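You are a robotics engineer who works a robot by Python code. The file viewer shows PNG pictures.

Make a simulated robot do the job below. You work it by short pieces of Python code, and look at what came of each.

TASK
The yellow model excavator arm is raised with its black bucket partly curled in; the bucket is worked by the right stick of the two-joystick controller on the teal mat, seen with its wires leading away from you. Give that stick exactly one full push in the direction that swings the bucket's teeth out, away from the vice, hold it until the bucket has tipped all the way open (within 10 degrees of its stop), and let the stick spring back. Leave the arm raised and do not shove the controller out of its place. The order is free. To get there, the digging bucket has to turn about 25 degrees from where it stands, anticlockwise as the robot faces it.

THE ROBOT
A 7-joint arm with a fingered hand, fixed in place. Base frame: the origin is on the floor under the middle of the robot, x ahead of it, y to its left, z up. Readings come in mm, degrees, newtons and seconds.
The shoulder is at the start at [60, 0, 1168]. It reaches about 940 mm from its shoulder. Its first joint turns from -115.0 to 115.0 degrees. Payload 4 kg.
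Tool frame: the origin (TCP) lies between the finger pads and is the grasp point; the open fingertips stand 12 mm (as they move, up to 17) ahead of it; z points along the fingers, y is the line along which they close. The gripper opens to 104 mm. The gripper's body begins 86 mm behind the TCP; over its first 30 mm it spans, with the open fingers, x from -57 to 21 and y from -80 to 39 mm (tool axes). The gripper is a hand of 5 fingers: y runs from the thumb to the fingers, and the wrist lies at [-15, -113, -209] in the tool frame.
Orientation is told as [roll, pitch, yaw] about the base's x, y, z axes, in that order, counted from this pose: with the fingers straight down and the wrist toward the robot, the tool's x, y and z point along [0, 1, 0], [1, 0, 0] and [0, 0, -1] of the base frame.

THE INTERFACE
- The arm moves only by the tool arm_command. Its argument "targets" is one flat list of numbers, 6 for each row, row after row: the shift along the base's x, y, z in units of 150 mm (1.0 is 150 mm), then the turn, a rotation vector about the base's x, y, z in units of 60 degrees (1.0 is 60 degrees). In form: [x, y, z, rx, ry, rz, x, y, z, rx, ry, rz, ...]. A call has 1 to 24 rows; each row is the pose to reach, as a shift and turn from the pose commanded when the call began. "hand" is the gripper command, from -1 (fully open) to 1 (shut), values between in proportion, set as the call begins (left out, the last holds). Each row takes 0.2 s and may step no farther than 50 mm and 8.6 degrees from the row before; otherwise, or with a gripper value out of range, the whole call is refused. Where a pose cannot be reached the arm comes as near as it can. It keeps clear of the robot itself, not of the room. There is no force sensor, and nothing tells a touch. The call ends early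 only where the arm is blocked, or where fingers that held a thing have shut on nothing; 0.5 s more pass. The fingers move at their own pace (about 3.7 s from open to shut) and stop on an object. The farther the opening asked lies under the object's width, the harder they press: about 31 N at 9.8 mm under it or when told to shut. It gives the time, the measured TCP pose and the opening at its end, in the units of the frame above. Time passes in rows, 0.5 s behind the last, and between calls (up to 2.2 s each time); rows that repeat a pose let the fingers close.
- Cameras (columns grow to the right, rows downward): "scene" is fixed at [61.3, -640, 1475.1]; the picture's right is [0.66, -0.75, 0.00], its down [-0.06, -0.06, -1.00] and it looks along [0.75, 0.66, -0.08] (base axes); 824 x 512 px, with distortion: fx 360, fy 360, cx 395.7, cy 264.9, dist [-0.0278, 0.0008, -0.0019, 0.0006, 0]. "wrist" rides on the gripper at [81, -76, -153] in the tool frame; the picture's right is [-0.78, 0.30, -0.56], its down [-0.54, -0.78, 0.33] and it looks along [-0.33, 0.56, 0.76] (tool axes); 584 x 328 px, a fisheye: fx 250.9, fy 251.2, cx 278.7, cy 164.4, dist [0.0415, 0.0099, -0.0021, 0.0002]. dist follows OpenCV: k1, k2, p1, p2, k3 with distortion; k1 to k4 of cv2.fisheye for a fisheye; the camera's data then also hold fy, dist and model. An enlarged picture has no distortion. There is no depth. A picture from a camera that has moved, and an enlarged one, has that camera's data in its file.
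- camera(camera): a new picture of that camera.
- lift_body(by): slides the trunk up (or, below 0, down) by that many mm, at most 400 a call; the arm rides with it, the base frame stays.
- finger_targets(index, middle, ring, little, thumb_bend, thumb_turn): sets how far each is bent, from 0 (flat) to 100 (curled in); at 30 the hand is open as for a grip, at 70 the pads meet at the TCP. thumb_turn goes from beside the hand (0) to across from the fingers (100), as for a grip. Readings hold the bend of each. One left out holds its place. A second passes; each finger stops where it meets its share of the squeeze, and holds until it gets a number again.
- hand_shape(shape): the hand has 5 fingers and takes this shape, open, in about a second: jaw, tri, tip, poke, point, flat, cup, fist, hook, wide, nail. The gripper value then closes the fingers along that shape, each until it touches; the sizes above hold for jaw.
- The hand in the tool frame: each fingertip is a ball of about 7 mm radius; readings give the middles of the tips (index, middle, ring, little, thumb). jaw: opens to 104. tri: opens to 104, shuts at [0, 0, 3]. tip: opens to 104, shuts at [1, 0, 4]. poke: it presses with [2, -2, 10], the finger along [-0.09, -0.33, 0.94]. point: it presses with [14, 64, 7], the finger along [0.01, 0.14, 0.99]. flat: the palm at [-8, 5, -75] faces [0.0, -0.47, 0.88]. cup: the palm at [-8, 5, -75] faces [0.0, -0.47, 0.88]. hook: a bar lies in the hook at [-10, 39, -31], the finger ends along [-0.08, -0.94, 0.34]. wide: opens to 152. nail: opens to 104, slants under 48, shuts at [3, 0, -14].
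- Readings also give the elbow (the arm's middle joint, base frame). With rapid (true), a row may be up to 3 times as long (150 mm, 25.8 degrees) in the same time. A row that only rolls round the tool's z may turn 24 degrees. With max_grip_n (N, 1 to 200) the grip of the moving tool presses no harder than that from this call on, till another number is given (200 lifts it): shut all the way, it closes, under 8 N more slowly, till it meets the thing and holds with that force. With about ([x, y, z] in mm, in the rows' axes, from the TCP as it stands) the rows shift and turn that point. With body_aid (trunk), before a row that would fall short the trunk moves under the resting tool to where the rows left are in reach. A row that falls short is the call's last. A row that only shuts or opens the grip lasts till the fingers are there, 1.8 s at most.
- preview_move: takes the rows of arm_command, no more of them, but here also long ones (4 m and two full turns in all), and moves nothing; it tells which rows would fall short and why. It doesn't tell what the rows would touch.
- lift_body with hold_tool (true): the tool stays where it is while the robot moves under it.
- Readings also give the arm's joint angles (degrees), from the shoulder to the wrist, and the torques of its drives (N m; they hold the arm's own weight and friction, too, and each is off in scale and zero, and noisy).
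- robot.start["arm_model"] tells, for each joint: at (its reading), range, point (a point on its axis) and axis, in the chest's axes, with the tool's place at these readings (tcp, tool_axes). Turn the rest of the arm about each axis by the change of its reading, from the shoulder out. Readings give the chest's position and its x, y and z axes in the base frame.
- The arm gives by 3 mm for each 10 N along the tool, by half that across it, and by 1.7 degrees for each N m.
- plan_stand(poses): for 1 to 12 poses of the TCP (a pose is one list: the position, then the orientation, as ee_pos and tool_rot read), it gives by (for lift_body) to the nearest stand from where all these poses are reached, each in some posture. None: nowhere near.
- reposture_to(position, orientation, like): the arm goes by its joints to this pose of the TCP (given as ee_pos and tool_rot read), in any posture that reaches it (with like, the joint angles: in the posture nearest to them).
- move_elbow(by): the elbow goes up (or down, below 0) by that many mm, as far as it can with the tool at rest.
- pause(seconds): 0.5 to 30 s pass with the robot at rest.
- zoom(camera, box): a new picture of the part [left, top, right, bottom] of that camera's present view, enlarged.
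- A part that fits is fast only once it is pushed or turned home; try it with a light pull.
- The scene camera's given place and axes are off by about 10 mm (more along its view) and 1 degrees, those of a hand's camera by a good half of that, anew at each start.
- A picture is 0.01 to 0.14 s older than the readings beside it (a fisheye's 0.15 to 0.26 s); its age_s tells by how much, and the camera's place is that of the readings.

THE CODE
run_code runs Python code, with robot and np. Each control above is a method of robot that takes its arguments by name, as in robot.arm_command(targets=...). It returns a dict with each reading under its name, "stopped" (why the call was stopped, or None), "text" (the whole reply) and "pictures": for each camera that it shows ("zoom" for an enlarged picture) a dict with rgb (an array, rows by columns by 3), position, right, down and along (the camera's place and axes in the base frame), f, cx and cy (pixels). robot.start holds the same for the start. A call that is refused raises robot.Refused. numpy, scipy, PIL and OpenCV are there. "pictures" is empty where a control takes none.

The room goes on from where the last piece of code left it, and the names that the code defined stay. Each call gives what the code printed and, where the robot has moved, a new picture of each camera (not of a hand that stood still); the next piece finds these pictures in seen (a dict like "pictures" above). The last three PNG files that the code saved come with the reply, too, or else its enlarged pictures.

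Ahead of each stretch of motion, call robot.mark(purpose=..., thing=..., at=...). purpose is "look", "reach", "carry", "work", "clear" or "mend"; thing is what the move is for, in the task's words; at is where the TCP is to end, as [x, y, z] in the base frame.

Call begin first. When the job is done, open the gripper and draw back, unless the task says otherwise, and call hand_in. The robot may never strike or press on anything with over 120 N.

Request:
begin()

```text
The code runs in /workdir/runs/start0.
time_s: 0.0
ee_pos: [216.3, 428.2, 1175.4]
tool_rot: [-0.1, 0.0, 0.0]
width: 103.7
shape: jaw
bend: [30.0, 30.0, 30.0, 30.0, 30.0, 97.0]
fingertips: [[6.7, 57.9, 3.1], [-11.0, 59.9, 3.6], [-28.3, 59.1, 0.1], [-43.6, 57.5, -19.3], [0.6, -58.6, 1.4]]
joint angles: [-72.9, 14.4, 13.3, 96.0, -42.6, 72.3, 100.1]
joint torques: [-2.04, -12.94, 0.25, -5.99, -0.85, 0.16, 0.0]
elbow: [84.7, 81.3, 1509.2]
trunk travel left (down, up): [-748.0, 242.0]
chest position: [0.6, 2.6, 1167.4]
chest axes: [[1.0, 0.0004, -0.0002], [-0.0004, 1.0, -0.0018], [0.0002, 0.0018, 1.0]]
at 0 s; pictures: scene, wrist
```

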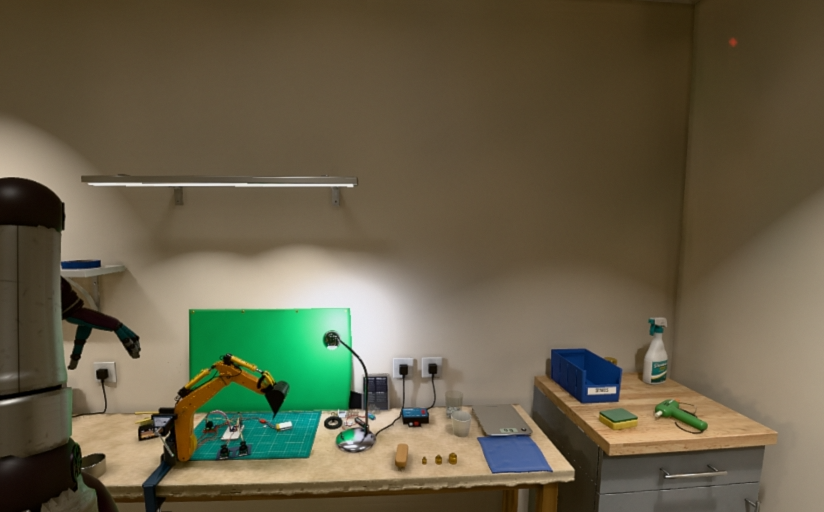

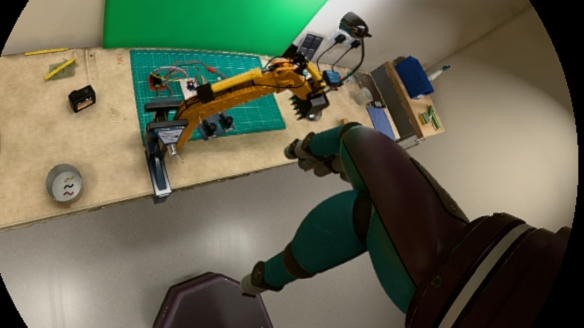

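```python
import json
print({k:v for k,v in robot.start.items() if k not in('pictures','text')})
for c,p in robot.start['pictures'].items():
    print(c,{k:v for k,v in p.items() if k!='rgb'})
z1=robot.zoom(camera='scene',box=[130,340,330,490])
z2=robot.zoom(camera='scene',box=[190,405,290,470])
z3=robot.zoom(camera='wrist',box=[130,45,290,150])
print(z1['text'])
for z in (z1,z2,z3):
    p=z['pictures']['zoom'];print(p['rgb'].shape,{k:v for k,v in p.items() if k!='rgb'})
```

```text
{'stopped': None, 'time_s': 0.0, 'ee_pos': [216.3, 428.2, 1175.4], 'tool_rot': [-0.1, 0.0, 0.0], 'width': 103.7, 'shape': 'jaw', 'bend': [30.0, 30.0, 30.0, 30.0, 30.0, 97.0], 'fingertips': [[6.7, 57.9, 3.1], [-11.0, 59.9, 3.6], [-28.3, 59.1, 0.1], [-43.6, 57.5, -19.3], [0.6, -58.6, 1.4]], 'joint angles': [-72.9, 14.4, 13.3, 96.0, -42.6, 72.3, 100.1], 'joint torques': [-2.04, -12.94, 0.25, -5.99, -0.85, 0.16, 0.0], 'elbow': [84.7, 81.3, 1509.2], 'trunk travel left (down, up)': [-748.0, 242.0], 'chest position': [0.6, 2.6, 1167.4], 'chest axes': [[1.0, 0.0004, -0.0002], [-0.0004, 1.0, -0.0018], [0.0002, 0.0018, 1.0]], 'arm_model': {'at': [-72.92, 14.42, 13.32, 96.04, -42.58, 72.31, 100.12], 'range': [[-112.0, 112.0], [-18.0, 155.0], [-147.0, 147.0], [2.0, 152.0], [-164.0, 164.0], [-115.0, 115.0], [-172.0, 172.0]], 'point': [[59.7, -1.9, -99.9], [59.7, -2.1, 0.1], [67.4, 22.7, 101.9], [85.2, 80.6, 339.3], [90.7, 185.7, 301.0], [102.3, 409.1, 219.8], [144.4, 409.3, 163.9]], 'axis': [[0.0002, 0.0018, -1.0], [-0.9559, 0.2938, 0.0003], [0.0729, 0.2363, 0.9689], [-0.9957, 0.0724, 0.0573], [0.0487, 0.9387, -0.3412], [-0.7863, -0.1746, -0.5926], [0.6016, 0.0022, -0.7988]], 'slides': [False, False, False, False, False, False, False], 'tcp': [215.7, 424.7, 10.6], 'tool_axes': [[-0.0005, 1.0, 0.0024], [1.0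, 0.0005, -0.0003], [-0.0003, 0.0024, -1.0]]}}
scene {'position': array([  61.3, -640. , 1475.1]), 'right': array([ 0.6631, -0.7486,  0.    ]), 'down': array([-0.0629, -0.0557, -0.9965]), 'along': array([ 0.7459,  0.6607, -0.084 ]), 'f': 360.0, 'cx': 395.7, 'cy': 264.9, 'fy': 360.0, 'dist': array([-0.0278,  0.0008, -0.0019,  0.0006,  0.    ]), 'model': 'radial', 'age_s': 0.028}
wrist {'position': array([ 140.4,  511.2, 1329.5]), 'right': array([ 0.2973, -0.775 ,  0.5577]), 'down': array([-0.7769, -0.5359, -0.3305]), 'along': array([ 0.555 , -0.335 , -0.7614]), 'f': 250.9, 'cx': 278.7, 'cy': 164.4, 'fy': 251.2, 'dist': array([ 0.0415,  0.0099, -0.0021,  0.0002]), 'model': 'fisheye', 'age_s': 0.24}
3.24 times; it has an f, cx and cy of its own
(511, 824, 3) {'position': array([  61.3, -640. , 1475.1]), 'right': array([ 0.6631, -0.7486,  0.    ]), 'down': array([-0.0629, -0.0557, -0.9965]), 'along': array([ 0.7459,  0.6607, -0.084 ]), 'f': 1168.0, 'cx': 963.6, 'cy': -244.6, 'age_s': 0.028}
(511, 824, 3) {'position': array([  61.3, -640. , 1475.1]), 'right': array([ 0.6631, -0.7486,  0.    ]), 'down': array([-0.0629, -0.0557, -0.9965]), 'along': array([ 0.7459,  0.6607, -0.084 ]), 'f': 2680.2, 'cx': 1591.8, 'cy': -1053.0, 'age_s': 0.028}
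(584, 584, 3) {'position': array([ 140.4,  511.2, 1329.5]), 'right': array([ 0.2973, -0.775 ,  0.5577]), 'down': array([-0.7769, -0.5359, -0.3305]), 'along': array([ 0.555 , -0.335 , -0.7614]), 'f': 766.6, 'cx': 546.9, 'cy': 533.2, 'age_s': 0.24}
at 0 s; pictures: 002_zoom.png, 003_zoom.png, 004_zoom.png
```

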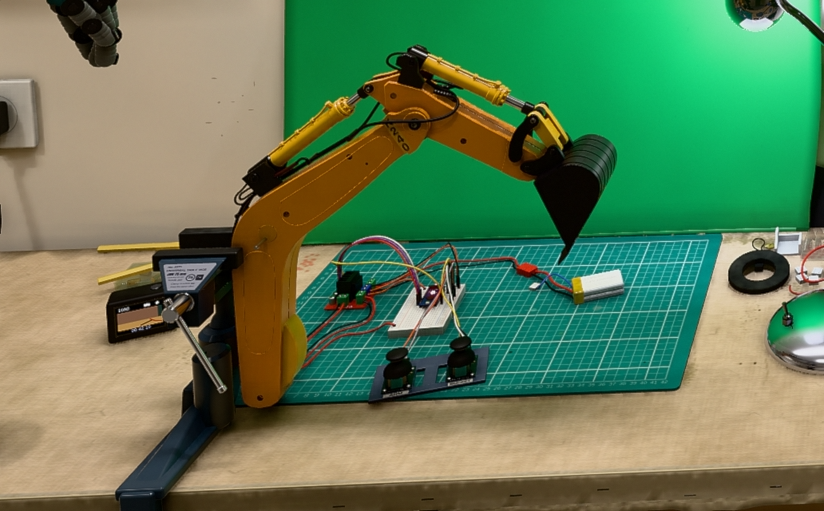

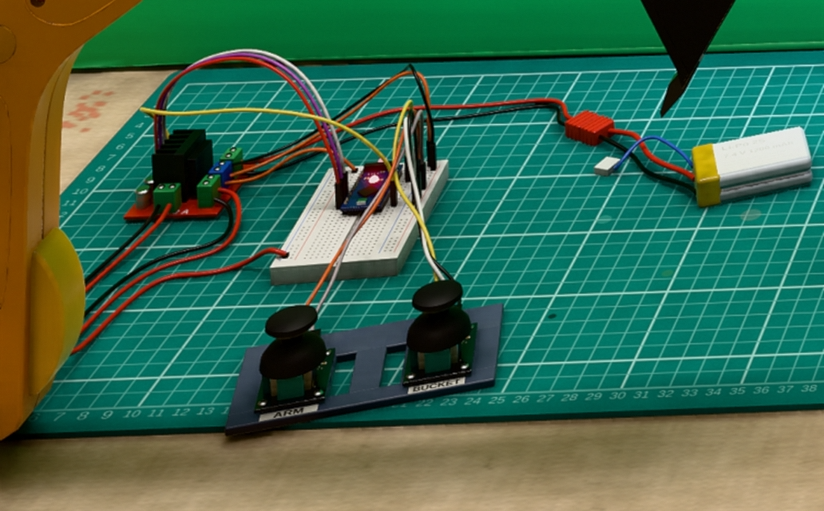

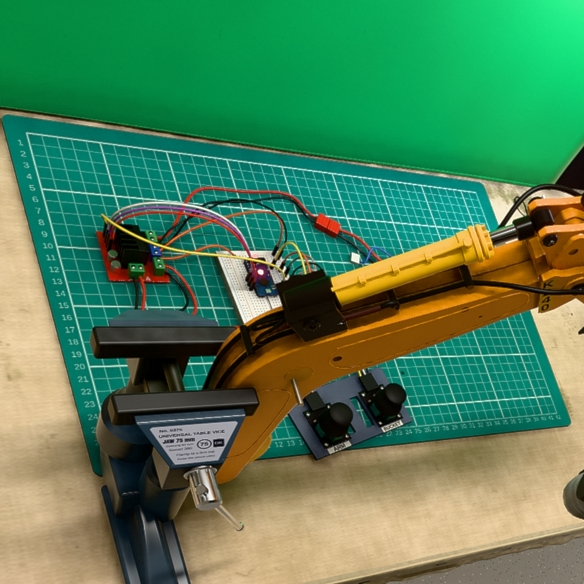

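```python
z4=robot.zoom(camera='scene',box=[208,432,262,468])
z5=robot.zoom(camera='wrist',box=[195,105,245,145])
z6=robot.zoom(camera='wrist',box=[240,40,360,130])
for z in (z4,z5,z6):
    p=z['pictures']['zoom'];print(z['text'],p['rgb'].shape,{k:v for k,v in p.items() if k!='rgb'})
```

```text
13.39 times; it has an f, cx and cy of its own (511, 824, 3) {'position': array([  61.3, -640. , 1475.1]), 'right': array([ 0.6631, -0.7486,  0.    ]), 'down': array([-0.0629, -0.0557, -0.9965]), 'along': array([ 0.7459,  0.6607, -0.084 ]), 'f': 4820.7, 'cx': 2601.4, 'cy': -2268.9, 'age_s': 0.028}
8.68 times; it has an f, cx and cy of its own (584, 584, 3) {'position': array([ 140.4,  511.2, 1329.5]), 'right': array([ 0.2973, -0.775 ,  0.5577]), 'down': array([-0.7769, -0.5359, -0.3305]), 'along': array([ 0.555 , -0.335 , -0.7614]), 'f': 2178.6, 'cx': 821.7, 'cy': 647.5, 'age_s': 0.24}
4.40 times; it has an f, cx and cy of its own (584, 584, 3) {'position': array([ 140.4,  511.2, 1329.5]), 'right': array([ 0.2973, -0.775 ,  0.5577]), 'down': array([-0.7769, -0.5359, -0.3305]), 'along': array([ 0.555 , -0.335 , -0.7614]), 'f': 1104.4, 'cx': 185.0, 'cy': 672.6, 'age_s': 0.24}
at 0 s; pictures: 005_zoom.png, 006_zoom.png, 007_zoom.png
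```

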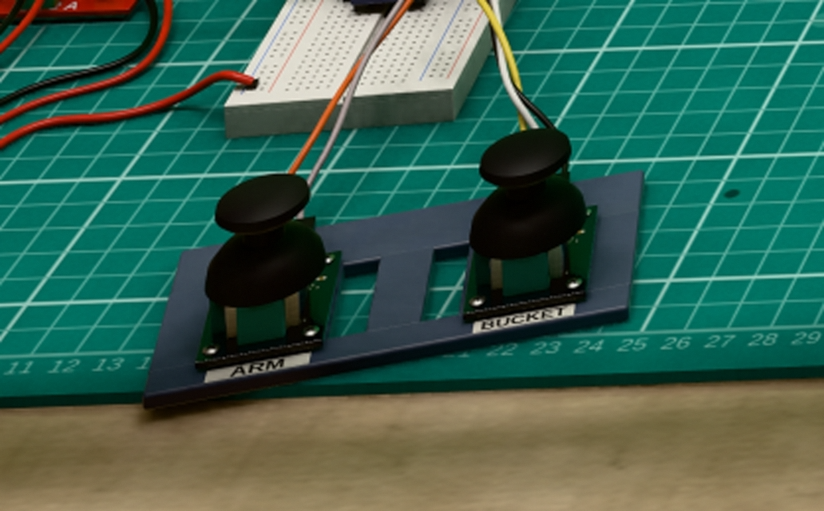

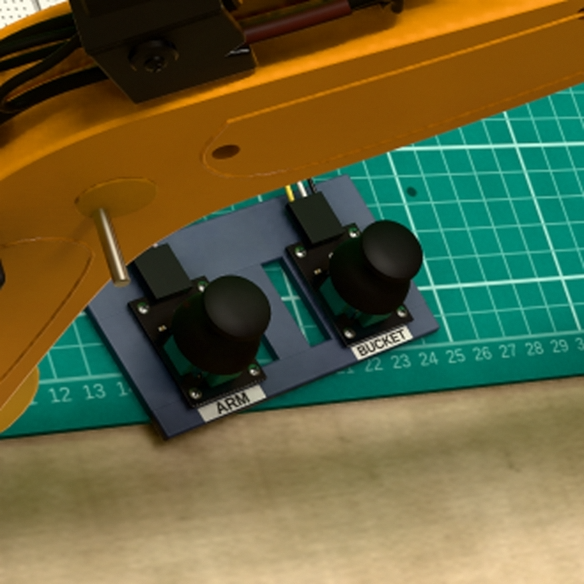

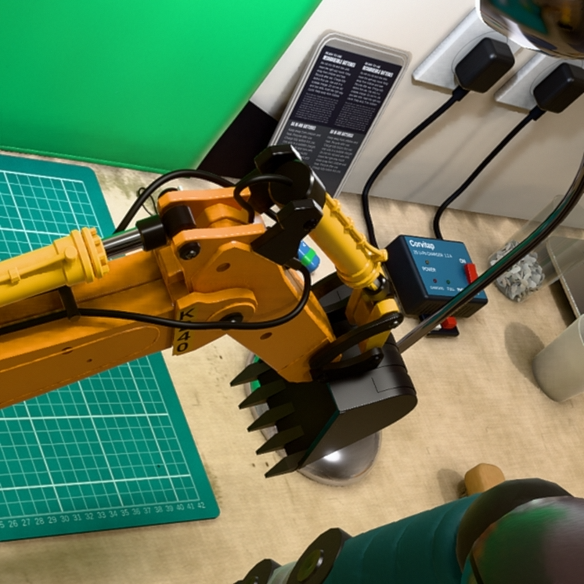

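```python
def ray(p,u,v):
    d=p['along']+p['right']*(u-p['cx'])/p['f']+p['down']*(v-p['cy'])/p['f']
    return np.array(p['position'],float),d/np.linalg.norm(d)
def tri(*rs):
    A=np.zeros((3,3));b=np.zeros(3)
    for o,d in rs:
        M=np.eye(3)-np.outer(d,d);A+=M;b+=M@o
    x=np.linalg.solve(A,b)
    return x,[float(np.linalg.norm(np.cross(x-o,d))) for o,d in rs]
def proj(p,X):
    d=np.array(X,float)-p['position'];w=d@p['along']
    return np.array([p['cx']+p['f']*(d@p['right'])/w,p['cy']+p['f']*(d@p['down'])/w])
P=lambda z:z['pictures']['zoom']
np.set_printoptions(precision=1,suppress=True)
pts={'bucketcap':((525,152),(392,249)),'armcap':((262,198),(238,307)),'FL':((144,402),(166,436)),'FR':((629,311),(439,329)),'BR':((645,170),(347,175)),'spot':((732,193),(411,191)),
'sB_FL':((477,301),(348,333)),'sB_FR':((574,285),(403,312)),'sA_FL':((210,350),(195,394)),'sA_FR':((311,332),(254,370))}
for k,(a,b) in pts.items():
    print(k,*tri(ray(P(z4),*a),ray(P(z5),*b)))
print('mat FR',*tri(ray(P(z1),680,388),ray(P(z6),219,516)))
print('mat BR',*tri(ray(P(z1),722,234),ray(P(z6),92,168)))
print('boom pivot',*tri(ray(P(z1),414,124),ray(P(z6),232,321)))
print('boom hole',*tri(ray(P(z1),286,214),ray(P(z5),226,152)))
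print('tooth near',*tri(ray(P(z1),559,264),ray(P(z6),265,476)))
print('tooth far',*tri(ray(P(z1),559,264),ray(P(z6),230,385)))
print('red conn',*tri(ray(P(z1),526,268),ray(P(z3),328,225)))
```

```text
bucketcap [553.7 456.7 804.2] [0.21912079845879767, 0.21912079845891397]
armcap [504.5 484.6 804.4] [0.5198310823996981, 0.5198310823996298]
FL [475.5 480.3 771.2] [1.2641895913695185, 1.2641895913696948]
FR [564.1 428.3 771.6] [0.23074164037703218, 0.23074164037676761]
BR [592.1 477.  773.4] [0.09006558471830041, 0.09006558471831065]
spot [604.6 457.4 769.9] [0.17407800424020403, 0.1740780042400826]
sB_FL [539.2 452.1 776.1] [0.4420907265606779, 0.4420907265608049]
sB_FR [557.5 441.2 776.2] [0.6448741933692114, 0.6448741933689559]
sA_FL [490.  480.1 776.4] [0.8387581313570376, 0.8387581313569148]
sA_FR [508.5 469.8 776.1] [0.74127576597617, 0.7412757659763539]
mat FR [686.3 282.5 766.2] [0.8361458692920835, 0.8361458692921883]
mat BR [891.9 490.1 772.4] [0.9354729176679936, 0.93547291766792]
boom pivot [ 503.2  423.5 1048.8] [0.6927589120235174, 0.6927589120234655]
boom hole [422.3 510.7 965.6] [0.2152863504045468, 0.2152863504046369]
tooth near [588.1 326.2 915.9] [0.7620258310257353, 0.7620258310259612]
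tooth far [619.2 366.1 904.7] [14.31047804958819, 14.310478049588333]
red conn [687.4 582.3 779.6] [0.5622114394685713, 0.5622114394688212]
at 0 s; pictures: none, as the robot has not moved
```

```python
s2=np.sqrt(.5)
def uw(X): return np.array([(X[0]-X[1])*s2,(X[0]+X[1])*s2,X[2]])
def onplane(r,n,c):
    o,d=r;n=np.array(n,float);return o+d*(c-o@n)/(d@n)
W=[s2,s2,0]
for k,(u,v) in {'base bottom':(262,407),'base right':(307,345),'base r up':(299,260),'knee in':(305,236),'under mid':(360,190),'under top':(408,153),'apex':(428,138),'stick under':(480,160),'bucket pivot':(535,181),'tooth':(559,264),'bucket back':(617,155)}.items():
    print(k,uw(onplane(ray(P(z1),u,v),W,658)),uw(onplane(ray(P(z1),u,v),W,694)))
for k,(u,v) in {'edge L':(200,487),'edge R':(780,464)}.items():
    print(k,uw(onplane(ray(P(z1),u,v),[0,0,1],767)))
for k,a,b in [('handle tip',(223,390),(241,528)),('screw end',(168,316),(208,503)),('jaw near R',(236,252),(256,392)),('jaw near L',(153,254),(112,396))]:
    x,e=tri(ray(P(z1),*a),ray(P(z3),*b));print(k,x,uw(x),e)
zb0=robot.zoom(camera='scene',box=[235,360,315,425])
z7=robot.zoom(camera='scene',box=[130,385,220,475])
print({k:v for k,v in P(zb0).items() if k!='rgb'})
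```

```text
base bottom [-92.1 658.  781.2] [-111.9  694.   757.8]
base right [-48.9 658.  839.9] [-67.3 694.  818.5]
base r up [-52.3 658.  922. ] [-70.8 694.  903.4]
knee in [-45.9 658.  944.8] [-64.2 694.  926.9]
under mid [  5.  658.  987.1] [-11.5 694.  970.7]
under top [  49.3  658.  1021.1] [  34.2  694.  1005.8]
apex [  67.7  658.  1034.8] [  53.3  694.  1020. ]
stick under [ 113.6  658.  1012.7] [100.7 694.  997.1]
bucket pivot [162.7 658.  991.3] [151.5 694.  975. ]
tooth [182.2 658.  910.5] [171.6 694.  891.5]
bucket back [ 238.   658.  1014.2] [229.3 694.  998.6]
edge L [-99.6 572.3 767. ]
edge R [393.3 571.1 767. ]
handle tip [363.2 500.  830.6] [-96.7 610.3 830.6] [1.5384745088954774, 1.5384745088954415]
screw end [332.  523.5 904.2] [-135.4  604.9  904.2] [2.3455984603385147, 2.345598460338465]
jaw near R [389.9 536.  935.5] [-103.3  654.7  935.5] [2.795741554932488, 2.7957415549324893]
jaw near L [339.5 588.4 935.7] [-176.   656.1  935.7] [3.6079944109884314, 3.6079944109882716]
{'position': array([  61.3, -640. , 1475.1]), 'right': array([ 0.7, -0.7,  0. ]), 'down': array([-0.1, -0.1, -1. ]), 'along': array([ 0.7,  0.7, -0.1]), 'f': 2747.5, 'cx': 1343.2, 'cy': -729.6, 'age_s': 0.028}
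at 0 s; pictures: 008_zoom.png, 009_zoom.png
```

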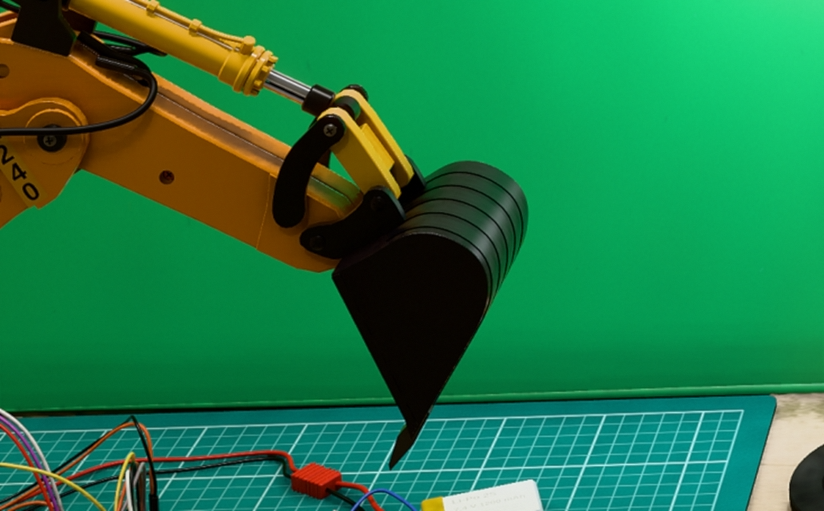

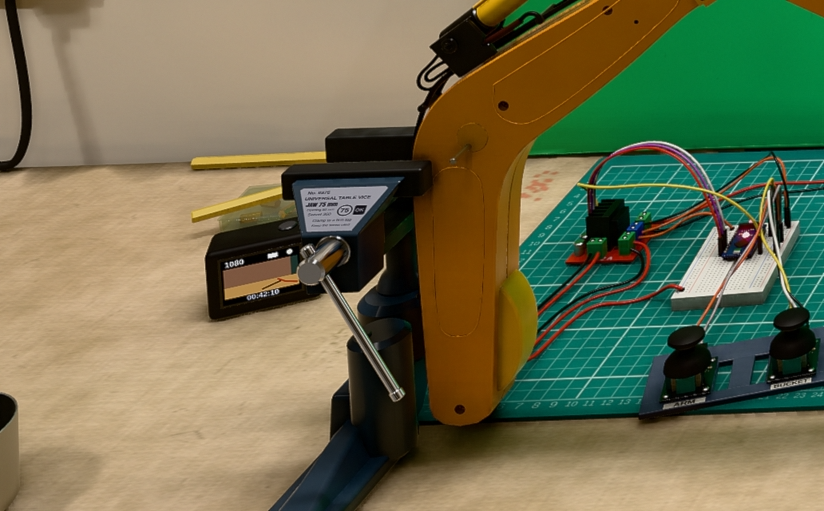

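```python
from scipy.spatial.transform import Rotation as Rot
from PIL import Image, ImageDraw
np.set_printoptions(precision=2,suppress=True)
R0=np.array([[0,1,0],[1,0,0],[0,0,-1.]]).T
def Rtool(rpy): return Rot.from_euler('xyz',rpy,degrees=True).as_matrix()@R0
def tipsW(r): return np.array(r['ee_pos'])+np.array(r['fingertips'])@Rtool(r['tool_rot']).T
def overlay(p,pts,name,rad=7,gamma=0.7):
    im=Image.fromarray((255*(p['rgb']/255.)**gamma).astype('uint8'));d=ImageDraw.Draw(im)
    for X in pts:
        q=proj(p,X);rr=rad*p['f']/((np.array(X)-p['position'])@p['along'])
        d.ellipse([q[0]-rr,q[1]-rr,q[0]+rr,q[1]+rr],outline=(255,0,0));d.ellipse([q[0]-1,q[1]-1,q[0]+1,q[1]+1],fill=(255,0,0))
    im.save(name)
c1=robot.zoom(camera='wrist',box=[270,115,350,195])
c2=robot.zoom(camera='wrist',box=[220,245,300,325])
c3=robot.zoom(camera='scene',box=[55,300,165,380])
T=tipsW(robot.start)
for i,c in enumerate((c1,c2,c3)): overlay(P(c),T,f'c{i}.png')
print(c1.keys())
for rpy in ([0,-22,48],):
    print(Rtool(rpy))
    print(robot.plan_stand(poses=[[470,365,850]+rpy,[554,457,800]+rpy])['text'])
```

```text
dict_keys(['stopped', 'text', '7.06 times; it has an f, cx and cy of its own', 'pictures'])
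[[-0.74  0.62  0.25]
 [ 0.67  0.69  0.28]
 [-0.    0.37 -0.93]]
by: 0.0
at 0 s; pictures: scene, wrist, c0.png, c1.png, c2.png
```

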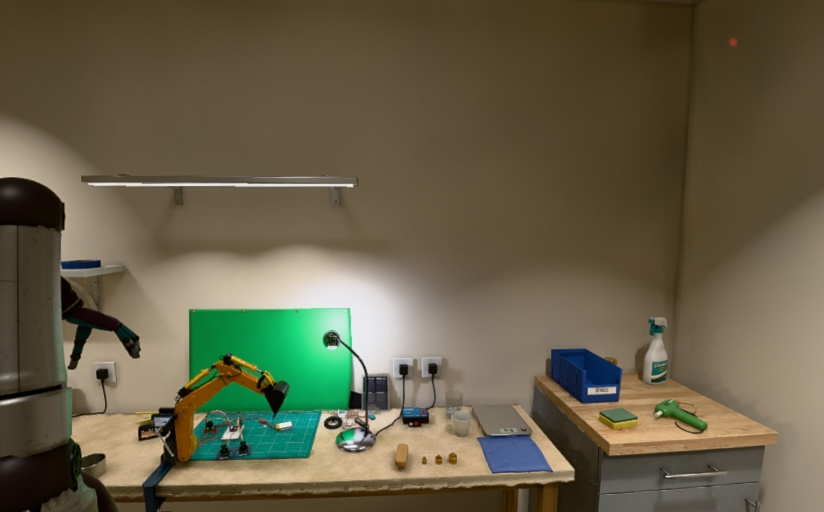

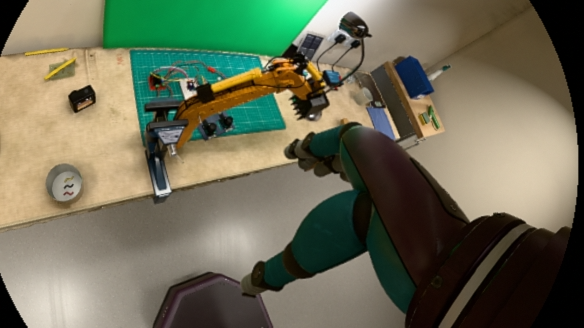

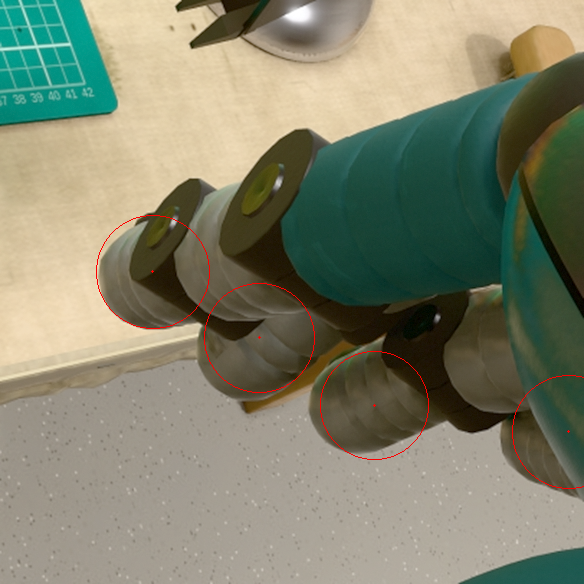

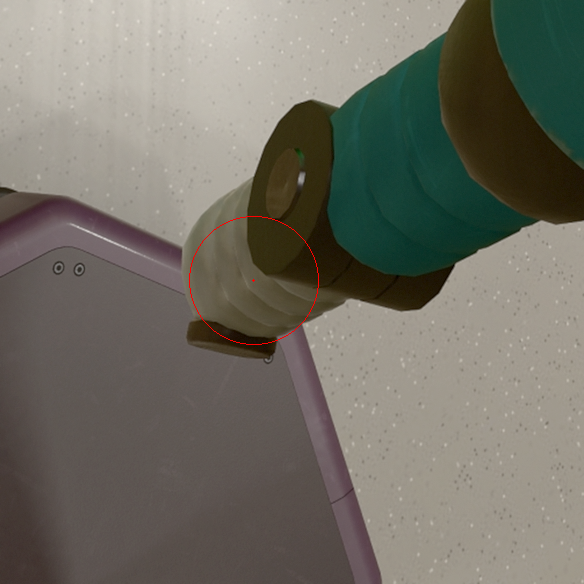

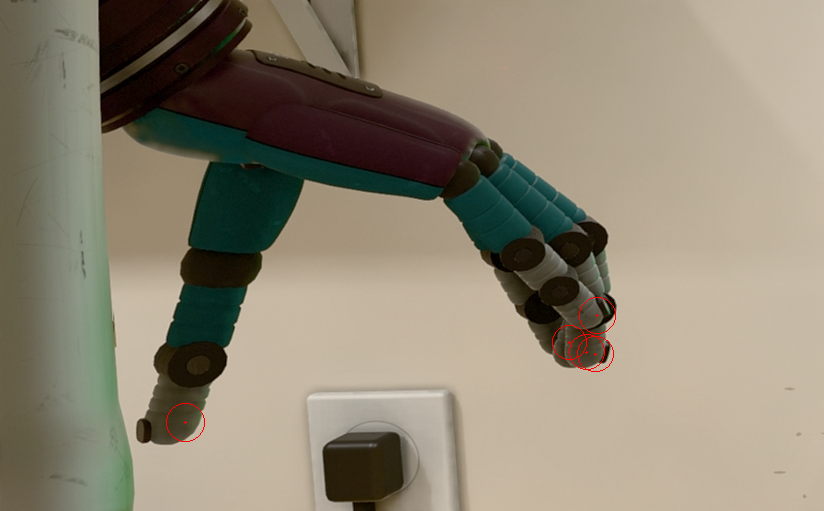

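```python
cur={'p':np.array(robot.start['ee_pos'],float),'R':Rtool(robot.start['tool_rot'])}
def xyz(u,w,z): return np.array([(u+w)*s2,(w-u)*s2,z])
def rows_to(p,rpy=None,n=None,vmax=35,wmax=6):
    d=np.array(p,float)-cur['p']
    rv=np.zeros(3) if rpy is None else Rot.from_matrix(Rtool(rpy)@cur['R'].T).as_rotvec(degrees=True)
    if n is None: n=int(max(2,np.ceil(1.5*max(np.linalg.norm(d)/vmax,np.linalg.norm(rv)/wmax))))
    t=np.arange(1,n+1)/n;s=3*t**2-2*t**3
    return [float(v) for k in s for v in list(d*k/150)+list(rv*k/60)]
def go(p,rpy=None,n=None,**kw):
    r=robot.arm_command(targets=rows_to(p,rpy,n),**kw)
    cur['p']=np.array(p,float)
    if rpy is not None: cur['R']=Rtool(rpy)
    return r
RPY=[0,-22,48]
print(xyz(55,610,850))
print(robot.preview_move(targets=rows_to(xyz(55,610,850),RPY)+rows_to(xyz(60,740,800),RPY)[-6:])['text'])
```

```text
[470.23 392.44 850.  ]
would fall short: row 15, 16, 17, 18, 19 (row 15: joint 5 at its end (1 is at the shoulder); short by 4.0 mm and 1.0 degrees; another posture of the arm reaches the last pose; with body_aid the robot looks for a place from which the rows are in reach)
fingertips at the last pose, as now bent (base frame): [[598.0, 525.0, 820.0], [611.0, 515.0, 820.0], [623.0, 502.0, 823.0], [628.0, 486.0, 840.0], [529.0, 440.0, 778.0]]
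at 0 s; pictures: scene, wrist
```

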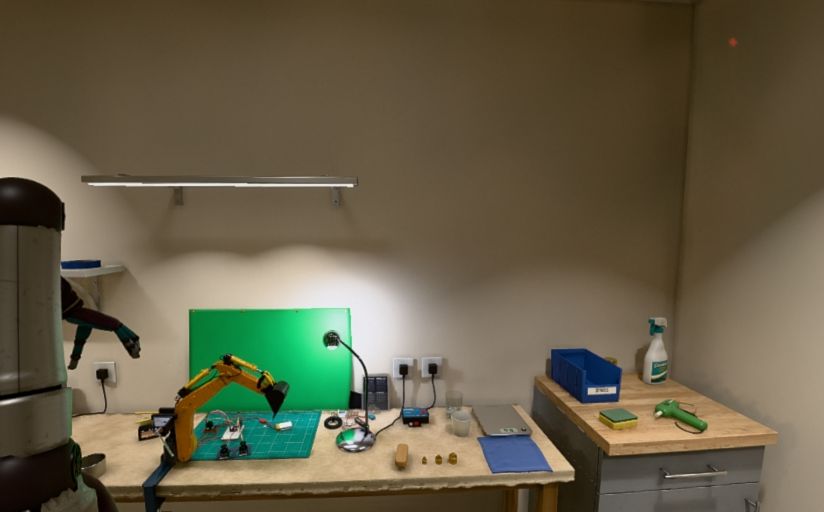

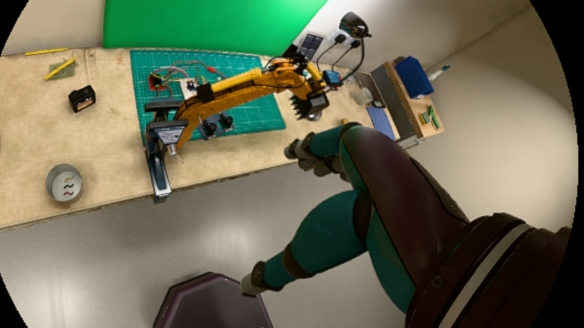

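```python
from scipy.optimize import least_squares
am=robot.start['arm_model'];q0=np.array(am['at']);rng=np.array(am['range'])
CP=np.array(robot.start['chest position']);CA=np.array(robot.start['chest axes']).T
def fk(q,dz=0):
    Rm=np.eye(3);t=np.zeros(3);pts=[]
    for i in range(7):
        a=np.array(am['axis'][i]);p=np.array(am['point'][i])
        pts.append(CP+[0,0,dz]+CA@(Rm@p+t))
        Ri=Rot.from_rotvec(a/np.linalg.norm(a)*np.radians(q[i]-q0[i])).as_matrix()
        t=Rm@(p-Ri@p)+t;Rm=Rm@Ri
    return CP+[0,0,dz]+CA@(Rm@np.array(am['tcp'])+t),CA@Rm@np.array(am['tool_axes']).T,np.array(pts)
def ik(p,rpy,qs,dz=0,w=0.02):
    Rt=Rtool(rpy)
    def f(q):
        x,Rr,_=fk(q,dz);return np.r_[x-p,5*Rot.from_matrix(Rr@Rt.T).as_rotvec(degrees=True),w*(q-qs)]
    s=least_squares(f,np.clip(qs,rng[:,0]+1,rng[:,1]-1),bounds=(rng[:,0],rng[:,1]));return s.x,np.abs(s.fun[:6]).max()
print(fk(q0))
for dz in (0,-150,-300,-400):
  for p in (xyz(55,610,850),xyz(68,714,802)):
    for qs in ([-45,50,0,80,0,-20,50],):
        q,e=ik(p,RPY,np.array(qs,float),dz);pts=fk(q,dz)[2]
        print(dz,p,q,round(e,2),'elbow',uw(pts[3]),'wrist',uw(pts[5]),'fl',uw(pts[6]))
```

```text
(array([ 216.13,  427.41, 1177.19]), array([[-0.,  1., -0.],
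       [ 1.,  0.,  0.],
       [ 0., -0., -1.]]), array([[  60.28,    0.54, 1067.49],
       [  60.3 ,    0.52, 1167.49],
       [  68.01,   25.51, 1269.25],
       [  85.84,   83.84, 1506.54],
       [  91.29,  188.88, 1468.05],
       [ 102.78,  412.14, 1386.44],
       [ 144.87,  412.25, 1330.53]]))
0 [470.23 392.44 850.  ] [-53.35  61.91 -16.03 106.16 -12.4  -47.96  19.38] 0.0 elbow [  -2.69  348.54 1332.32] wrist [  79.59  427.44 1001.43] fl [ 76.44 487.37 965.42]
0 [552.96 456.79 802.  ] [-49.91  74.9  -15.48  80.14 -16.31 -35.88  25.15] 0.0 elbow [  13.21  379.73 1258.66] wrist [ 92.6  531.44 953.43] fl [ 89.44 591.37 917.42]
-150 [470.23 392.44 850.  ] [-49.7   36.57 -12.33 112.94 -21.72 -30.41  21.06] 0.0 elbow [  25.06  250.87 1298.63] wrist [  79.59  427.44 1001.43] fl [ 76.44 487.37 965.42]
-150 [552.96 456.79 802.  ] [-46.41  52.99 -10.28  89.94 -26.81 -24.72  27.76] 0.0 elbow [  35.25  322.44 1228.23] wrist [ 92.6  531.44 953.43] fl [ 89.44 591.36 917.42]
-300 [470.23 392.44 850.  ] [-23.03  17.44  19.2  108.52 -37.29  -4.43  28.97] 0.02 elbow [  81.43  140.28 1201.48] wrist [  79.57  427.43 1001.41] fl [ 76.42 487.36 965.41]
-300 [552.96 456.79 802.  ] [-28.91  36.24  14.38  89.17 -34.18  -3.41  23.1 ] 0.01 elbow [  99.53  241.85 1149.84] wrist [ 92.58 531.43 953.42] fl [ 89.43 591.36 917.41]
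-400 [470.23 392.44 850.  ] [-10.24  10.49  33.12  99.63   6.14  12.97 -13.48] 0.03 elbow [  78.51   95.31 1111.72] wrist [  79.52  427.46 1001.43] fl [ 76.41 487.38 965.43]
-400 [552.96 456.79 802.  ] [-20.49  30.03  26.84  82.79 -17.69  11.49   4.19] 0.02 elbow [ 114.85  202.4  1070.58] wrist [ 92.56 531.43 953.42] fl [ 89.43 591.36 917.42]
at 0 s; pictures: none, as the robot has not moved
```

```python
pre=xyz(58,590,860)
q1,e=ik(pre,RPY,np.array([-47,55,-5,100,-10,-45,15.]));print(q1,e)
for s in np.linspace(0,1,11):
    x,Rr,pts=fk(q0+(q1-q0)*s)
    print(round(s,1),'tcp',uw(x),'knuckle',uw(x+Rr@[0,41,-40]),'cam',uw(x+Rr@[81,-76,-153]),'wrist',uw(pts[5]))
```

```text
[-46.22  58.24  -8.46 110.59 -12.03 -48.81  10.99] 0.0007757793149268239
0.0 tcp [-149.39  455.05 1177.19] knuckle [-120.4   484.06 1217.17] cam [-260.29  458.48 1330.28] wrist [-218.75  364.1  1386.44]
0.1 tcp [-153.47  477.59 1126.76] knuckle [-126.97  513.48 1162.69] cam [-255.52  477.34 1285.93] wrist [-197.77  394.52 1345.86]
0.2 tcp [-153.27  497.38 1080.17] knuckle [-129.67  538.06 1112.87] cam [-244.57  491.19 1245.62] wrist [-172.77  419.52 1304.73]
0.3 tcp [-148.32  515.5  1037.8 ] knuckle [-127.72  559.09 1068.72] cam [-227.78  500.7  1208.72] wrist [-144.46  438.75 1263.54]
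0.4 tcp [-138.01  532.62  999.71] knuckle [-120.22  577.45 1030.62] cam [-205.73  506.16 1174.24] wrist [-113.59  451.97 1222.79]
0.5 tcp [-121.68  548.91  965.84] knuckle [-106.37  593.41  998.49] cam [-179.3   507.64 1141.12] wrist [ -80.93  459.07 1182.94]
0.6 tcp [-98.76 563.99 936.07] knuckle [-85.66 606.67 971.95] cam [-149.54  505.1  1108.41] wrist [ -47.28  460.07 1144.44]
0.7 tcp [-68.93 576.97 910.38] knuckle [-58.07 616.39 950.5 ] cam [-117.55  498.61 1075.43] wrist [ -13.4   455.1  1107.68]
0.8 tcp [-32.31 586.61 888.9 ] knuckle [-24.21 621.43 933.65] cam [ -84.29  488.38 1041.86] wrist [  19.99  444.42 1073.05]
0.9 tcp [ 10.44 591.43 871.95] knuckle [ 14.68 620.61 921.05] cam [ -50.41  474.76 1007.71] wrist [  52.19  428.38 1040.87]
1.0 tcp [ 58. 590. 860.] knuckle [ 56.79 613.   912.45] cam [-16.2  458.16 973.39] wrist [  82.58  407.44 1011.42]
at 0 s; pictures: none, as the robot has not moved
```

```python
pre=xyz(60,545,900)
q1,e=ik(pre,RPY,np.array([-47,50,-5,110,-10,-45,15.]));print(q1,e)
for s in np.linspace(0,1,11):
    x,Rr,pts=fk(q0+(q1-q0)*s)
    print(round(s,1),'tcp',uw(x),'knuckle',uw(x+Rr@[0,41,-40]),'cam',uw(x+Rr@[81,-76,-153]),'wrist',uw(pts[5]))
```

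```text
[-45.71  49.61  -8.92 121.4  -13.42 -51.07  10.24] 0.0010114826068843286
0.0 tcp [-149.39  455.05 1177.19] knuckle [-120.4   484.06 1217.17] cam [-260.29  458.48 1330.28] wrist [-218.75  364.1  1386.44]
0.1 tcp [-149.74  473.42 1127.42] knuckle [-123.52  509.36 1163.51] cam [-252.47  472.58 1286.14] wrist [-194.67  389.89 1346.22]
0.2 tcp [-146.42  488.38 1082.06] knuckle [-123.37  529.18 1115.  ] cam [-238.89  481.22 1246.82] wrist [-166.99  409.97 1306.33]
0.3 tcp [-139.19  501.17 1041.62] knuckle [-119.34  544.93 1072.8 ] cam [-220.02  485.22 1211.79] wrist [-136.54  424.07 1267.26]
0.4 tcp [-127.54  512.71 1006.29] knuckle [-110.64  557.72 1037.43] cam [-196.55  485.11 1180.14] wrist [-104.16  432.08 1229.49]
0.5 tcp [-110.85  523.43  976.06] knuckle [ -96.49  568.12 1008.88] cam [-169.42  481.15 1150.78] wrist [ -70.72  434.   1193.45]
0.6 tcp [-88.5  533.24 950.81] knuckle [-76.32 576.11 986.8 ] cam [-139.71  473.52 1122.73] wrist [ -37.07  430.   1159.52]
0.7 tcp [-60.05 541.52 930.47] knuckle [-49.96 581.08 970.65] cam [-108.55  462.47 1095.23] wrist [  -4.    420.38 1128.08]
0.8 tcp [-25.4  547.17 915.06] knuckle [-17.85 582.07 959.85] cam [ -76.9   448.39 1067.83] wrist [  27.73  405.55 1099.42]
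0.9 tcp [ 14.99 548.81 904.79] knuckle [ 18.95 578.02 953.9 ] cam [ -45.38  431.77 1040.45] wrist [  57.45  386.03 1073.8 ]
1.0 tcp [ 60. 545. 900.] knuckle [ 58.79 568.   952.45] cam [ -14.2   413.16 1013.39] wrist [  84.58  362.44 1051.42]
at 0 s; pictures: none, as the robot has not moved
```

```python
robot.mark(purpose='reach',thing='right stick of the controller',at=[float(v) for v in pre])
r=robot.hand_shape(shape='poke')
r=robot.reposture_to(position=[float(v) for v in pre],orientation=RPY,like=[float(v) for v in q1])
print(r['text'])
cur['p']=pre.copy();cur['R']=Rtool(RPY);rA=r
```

```text
time_s: 5.9
ee_pos: [427.7, 343.0, 900.6]
tool_rot: [0.3, -21.7, 48.1]
width: 0.1
shape: poke
bend: [71.0, 93.0, 95.0, 96.0, 100.0, 100.0]
fingertips: [[2.0, 0.1, 3.6], [-8.8, -3.9, -46.7], [-24.8, -6.8, -54.1], [-36.9, -8.4, -61.8], [6.0, -3.1, -41.0]]
joint angles: [-46.5, 49.5, -10.0, 121.5, -14.4, -51.1, 11.6]
joint torques: [-1.99, -17.97, -1.23, -1.29, 0.24, -1.29, -0.04]
elbow: [241.6, 192.4, 1395.5]
trunk travel left (down, up): [-748.0, 242.0]
chest position: [1.1, 1.7, 1167.7]
chest axes: [[1.0, 0.0, -0.0012], [0.0, 1.0, -0.0018], [0.0012, 0.0018, 1.0]]
at 6 s; pictures: scene, wrist
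```

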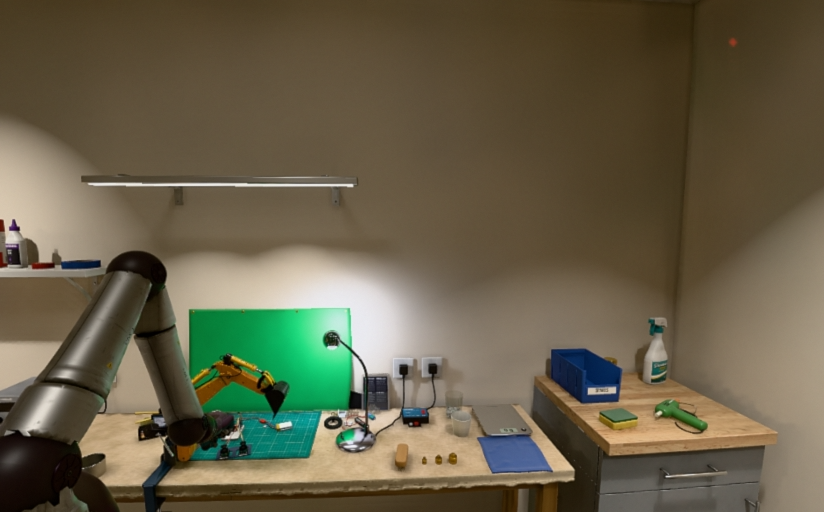

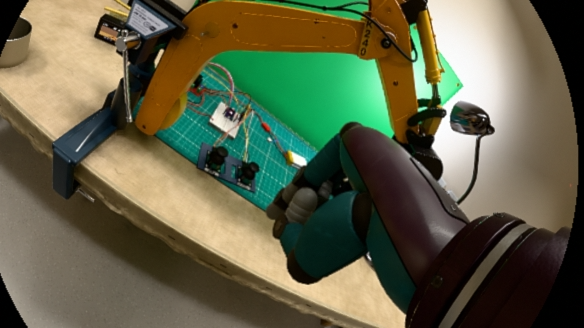

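```python
a1=robot.zoom(camera='wrist',box=[190,128,270,208])
a2=robot.zoom(camera='wrist',box=[250,170,330,250])
a3=robot.zoom(camera='scene',box=[190,405,290,470])
overlay(P(a1),[],'c0.png',gamma=0.6);overlay(P(a2),tipsW(rA),'c1.png');overlay(P(a3),tipsW(rA),'c2.png')
```

```text
at 6 s; pictures: c0.png, c1.png, c2.png
```

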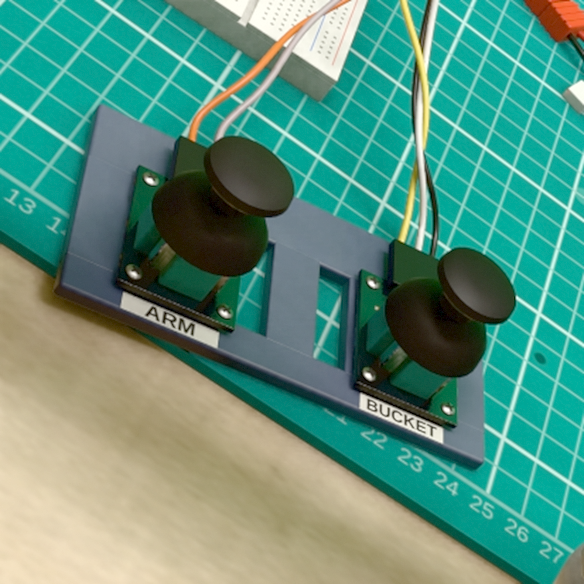

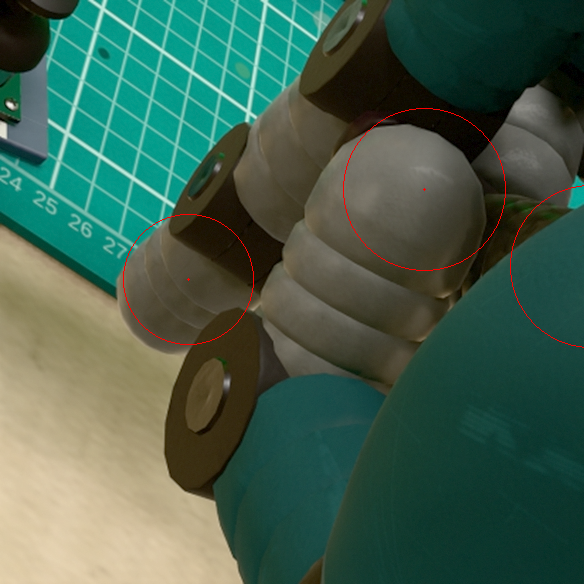

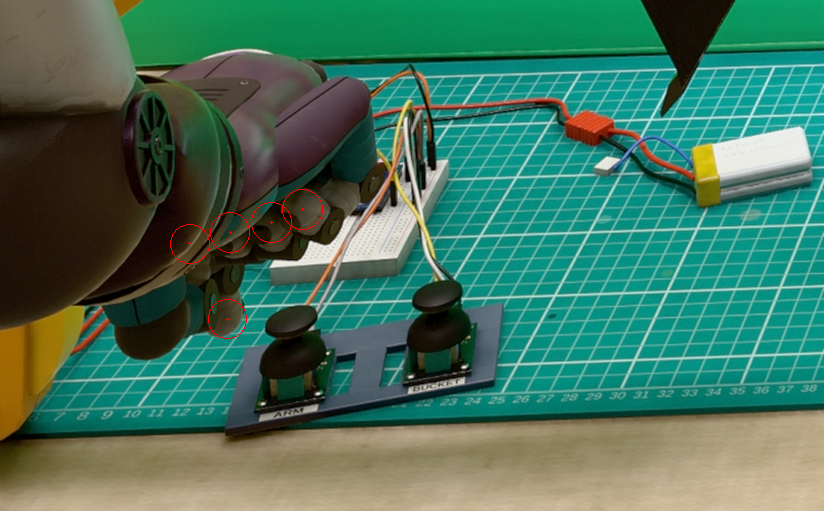

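```python
pa={'bucketcap':(477,285),'armcap':(250,176),'FL':(58,281),'FR':(484,461),'spot':(540,358),'sB_FL':(369,374),'sB_FR':(449,409),'sA_FL':(133,272),'sA_FR':(225,312)}
E={}
for k,c in pa.items():
    a,b=pts[k]
    x,e=tri(ray(P(z4),*a),ray(P(z5),*b),ray(P(a1),*c));x2,e2=tri(ray(P(z5),*b),ray(P(a1),*c));E[k]=x2
    print(k,x,np.array(e),x2,np.array(e2))
print('sB_BL',tri(ray(P(z5),299,253),ray(P(a1),373,283)))
import cv2
def rayfish(p,u,v):
    K=np.array([[p['f'],0,p['cx']],[0,p['fy'],p['cy']],[0,0,1.]])
    n=cv2.fisheye.undistortPoints(np.array([[[u,v]]],float),K,np.array(p['dist'],float))[0,0]
    d=p['along']+p['right']*n[0]+p['down']*n[1];return np.array(p['position'],float),d/np.linalg.norm(d)
def totool(r,X): return Rtool(r['tool_rot']).T@(X-np.array(r['ee_pos']))
wA=robot.camera(camera='wrist')['pictures']['wrist']
x,e=tri(ray(P(a3),152,323),rayfish(wA,307,264));print('thumb knuckle',x,totool(rA,x),e)
x,e=tri(ray(P(a3),227,318),ray(P(a2),182,288));print('index',x,totool(rA,x),e)
```

```text
Traceback (most recent call last):
  File "code12", line 4, in <module>
    a,b=pts[k]
        ~~~^^^
IndexError: only integers, slices (`:`), ellipsis (`...`), numpy.newaxis (`None`) and integer or boolean arrays are valid indices
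at 6 s; pictures: none, as the robot has not moved
```

```python
obs={'bucketcap':((525,156),(392,250)),'armcap':((262,202),(238,308)),'FL':((144,400),(166,434)),'FR':((629,309),(439,329)),'spot':((732,193),(411,191)),
'sB_FL':((477,301),(348,333)),'sB_FR':((574,285),(403,312)),'sA_FL':((210,350),(195,394)),'sA_FR':((311,332),(254,370))}
E={}
for k,c in pa.items():
    a,b=obs[k]
    x,e=tri(ray(P(z4),*a),ray(P(z5),*b),ray(P(a1),*c));x2,e2=tri(ray(P(z5),*b),ray(P(a1),*c));E[k]=x2
    print(k,x,np.array(e),x2,np.array(e2))
print('sB_BL',tri(ray(P(z5),299,253),ray(P(a1),373,283)))
import cv2
def rayfish(p,u,v):
    K=np.array([[p['f'],0,p['cx']],[0,p['fy'],p['cy']],[0,0,1.]])
    n=cv2.fisheye.undistortPoints(np.array([[[u,v]]],float),K,np.array(p['dist'],float))[0,0]
    d=p['along']+p['right']*n[0]+p['down']*n[1];return np.array(p['position'],float),d/np.linalg.norm(d)
def totool(r,X): return Rtool(r['tool_rot']).T@(X-np.array(r['ee_pos']))
wA=robot.camera(camera='wrist')['pictures']['wrist']
x,e=tri(ray(P(a3),152,323),rayfish(wA,307,264));print('thumb knuckle',x,totool(rA,x),e)
x,e=tri(ray(P(a3),227,318),ray(P(a2),182,288));print('index',x,totool(rA,x),e)
```

```text
bucketcap [553.63 456.37 801.8 ] [1.27 1.52 2.45] [556.4  456.69 798.42] [1.56 1.56]
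armcap [504.54 483.94 802.23] [1.25 1.54 2.18] [507.33 484.52 798.75] [1.24 1.24]
FL [475.66 480.3  770.8 ] [1.09 1.87 1.26] [477.6  480.71 768.73] [1.29 1.29]
FR [563.78 428.63 770.96] [0.76 0.93 1.58] [564.34 428.63 769.83] [1.21 1.21]
spot [604.5  457.53 768.27] [1.28 1.33 2.4 ] [606.92 457.76 765.19] [1.59 1.59]
sB_FL [539.   451.94 774.95] [0.86 1.28 1.86] [541.2  452.21 772.08] [1.24 1.24]
sB_FR [557.24 441.18 774.93] [0.7  1.57 1.94] [559.36 441.37 772.38] [1.53 1.53]
sA_FL [489.95 479.6  775.36] [0.98 1.47 1.68] [492.35 480.13 772.28] [1.05 1.05]
sA_FR [508.37 469.37 775.04] [0.86 1.47 1.75] [510.72 469.81 772.04] [1.18 1.18]
sB_BL (array([555.93, 476.91, 771.8 ]), [1.1159394728257699, 1.115939472825741])
thumb knuckle [385.51 299.99 932.76] [  2.95 -44.03 -52.12] [1.1453556565666807, 1.145355656566727]
index [426.47 344.97 897.36] [ 2.21 -0.6   3.27] [0.715604534544816, 0.7156045345451109]
at 6 s; pictures: none, as the robot has not moved
```

```python
Rt=E['sB_FR']-E['sA_FL'];Rt[2]=0;Rt/=np.linalg.norm(Rt);Fw=np.array([-Rt[1],Rt[0],0]);Up=np.array([0,0,1.])
print(Rt,Fw)
cap=np.array([555,456.6,800.])
tipoff=Rtool(RPY)@np.array([2.1,-0.2,3.5])
tgt=cap-34*Fw+6*Up-tipoff
print(tgt,robot.preview_move(targets=rows_to(tgt,n=9))['text'])
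robot.mark(purpose='reach',thing='right stick of the controller',at=[float(v) for v in tgt])
rB=go(tgt,n=9);print(rB['text'])
b1=robot.zoom(camera='wrist',box=[215,150,315,250])
b2=robot.zoom(camera='scene',box=[208,432,262,468])
b3=robot.zoom(camera='wrist',box=[140,110,310,280])
overlay(P(b1),tipsW(rB)[:1],'c0.png',gamma=0.6);overlay(P(b2),tipsW(rB)[:1],'c1.png');overlay(P(b3),[],'c2.png')
```

```text
[ 0.87 -0.5   0.  ] [0.5  0.87 0.  ]
[538.78 424.93 809.32] every row is in reach
fingertips at the last pose, as now bent (base frame): [[538.0, 427.0, 807.0], [531.0, 403.0, 851.0], [539.0, 388.0, 858.0], [546.0, 377.0, 864.0], [522.0, 415.0, 846.0]]
time_s: 8.1
ee_pos: [539.3, 425.2, 809.2]
tool_rot: [0.4, -21.6, 48.1]
width: 0.1
shape: poke
bend: [71.0, 93.0, 95.0, 96.0, 100.0, 100.0]
fingertips: [[2.0, 0.1, 3.6], [-8.8, -3.9, -46.7], [-24.8, -6.8, -54.1], [-36.9, -8.4, -61.8], [6.0, -3.1, -41.0]]
joint angles: [-42.4, 70.5, -7.2, 87.9, -17.1, -38.9, 15.2]
joint torques: [-1.64, -21.89, -1.27, -3.22, 0.17, -1.2, -0.02]
elbow: [303.7, 225.3, 1283.8]
joints allow a turn about the tool's z of: [350.0, -320.0]
trunk travel left (down, up): [-748.0, 242.0]
chest position: [1.6, 2.1, 1167.7]
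chest axes: [[1.0, 0.0, -0.0016], [0.0, 1.0, -0.002], [0.0016, 0.002, 1.0]]
at 8 s; pictures: scene, wrist, c0.png, c1.png, c2.png
```

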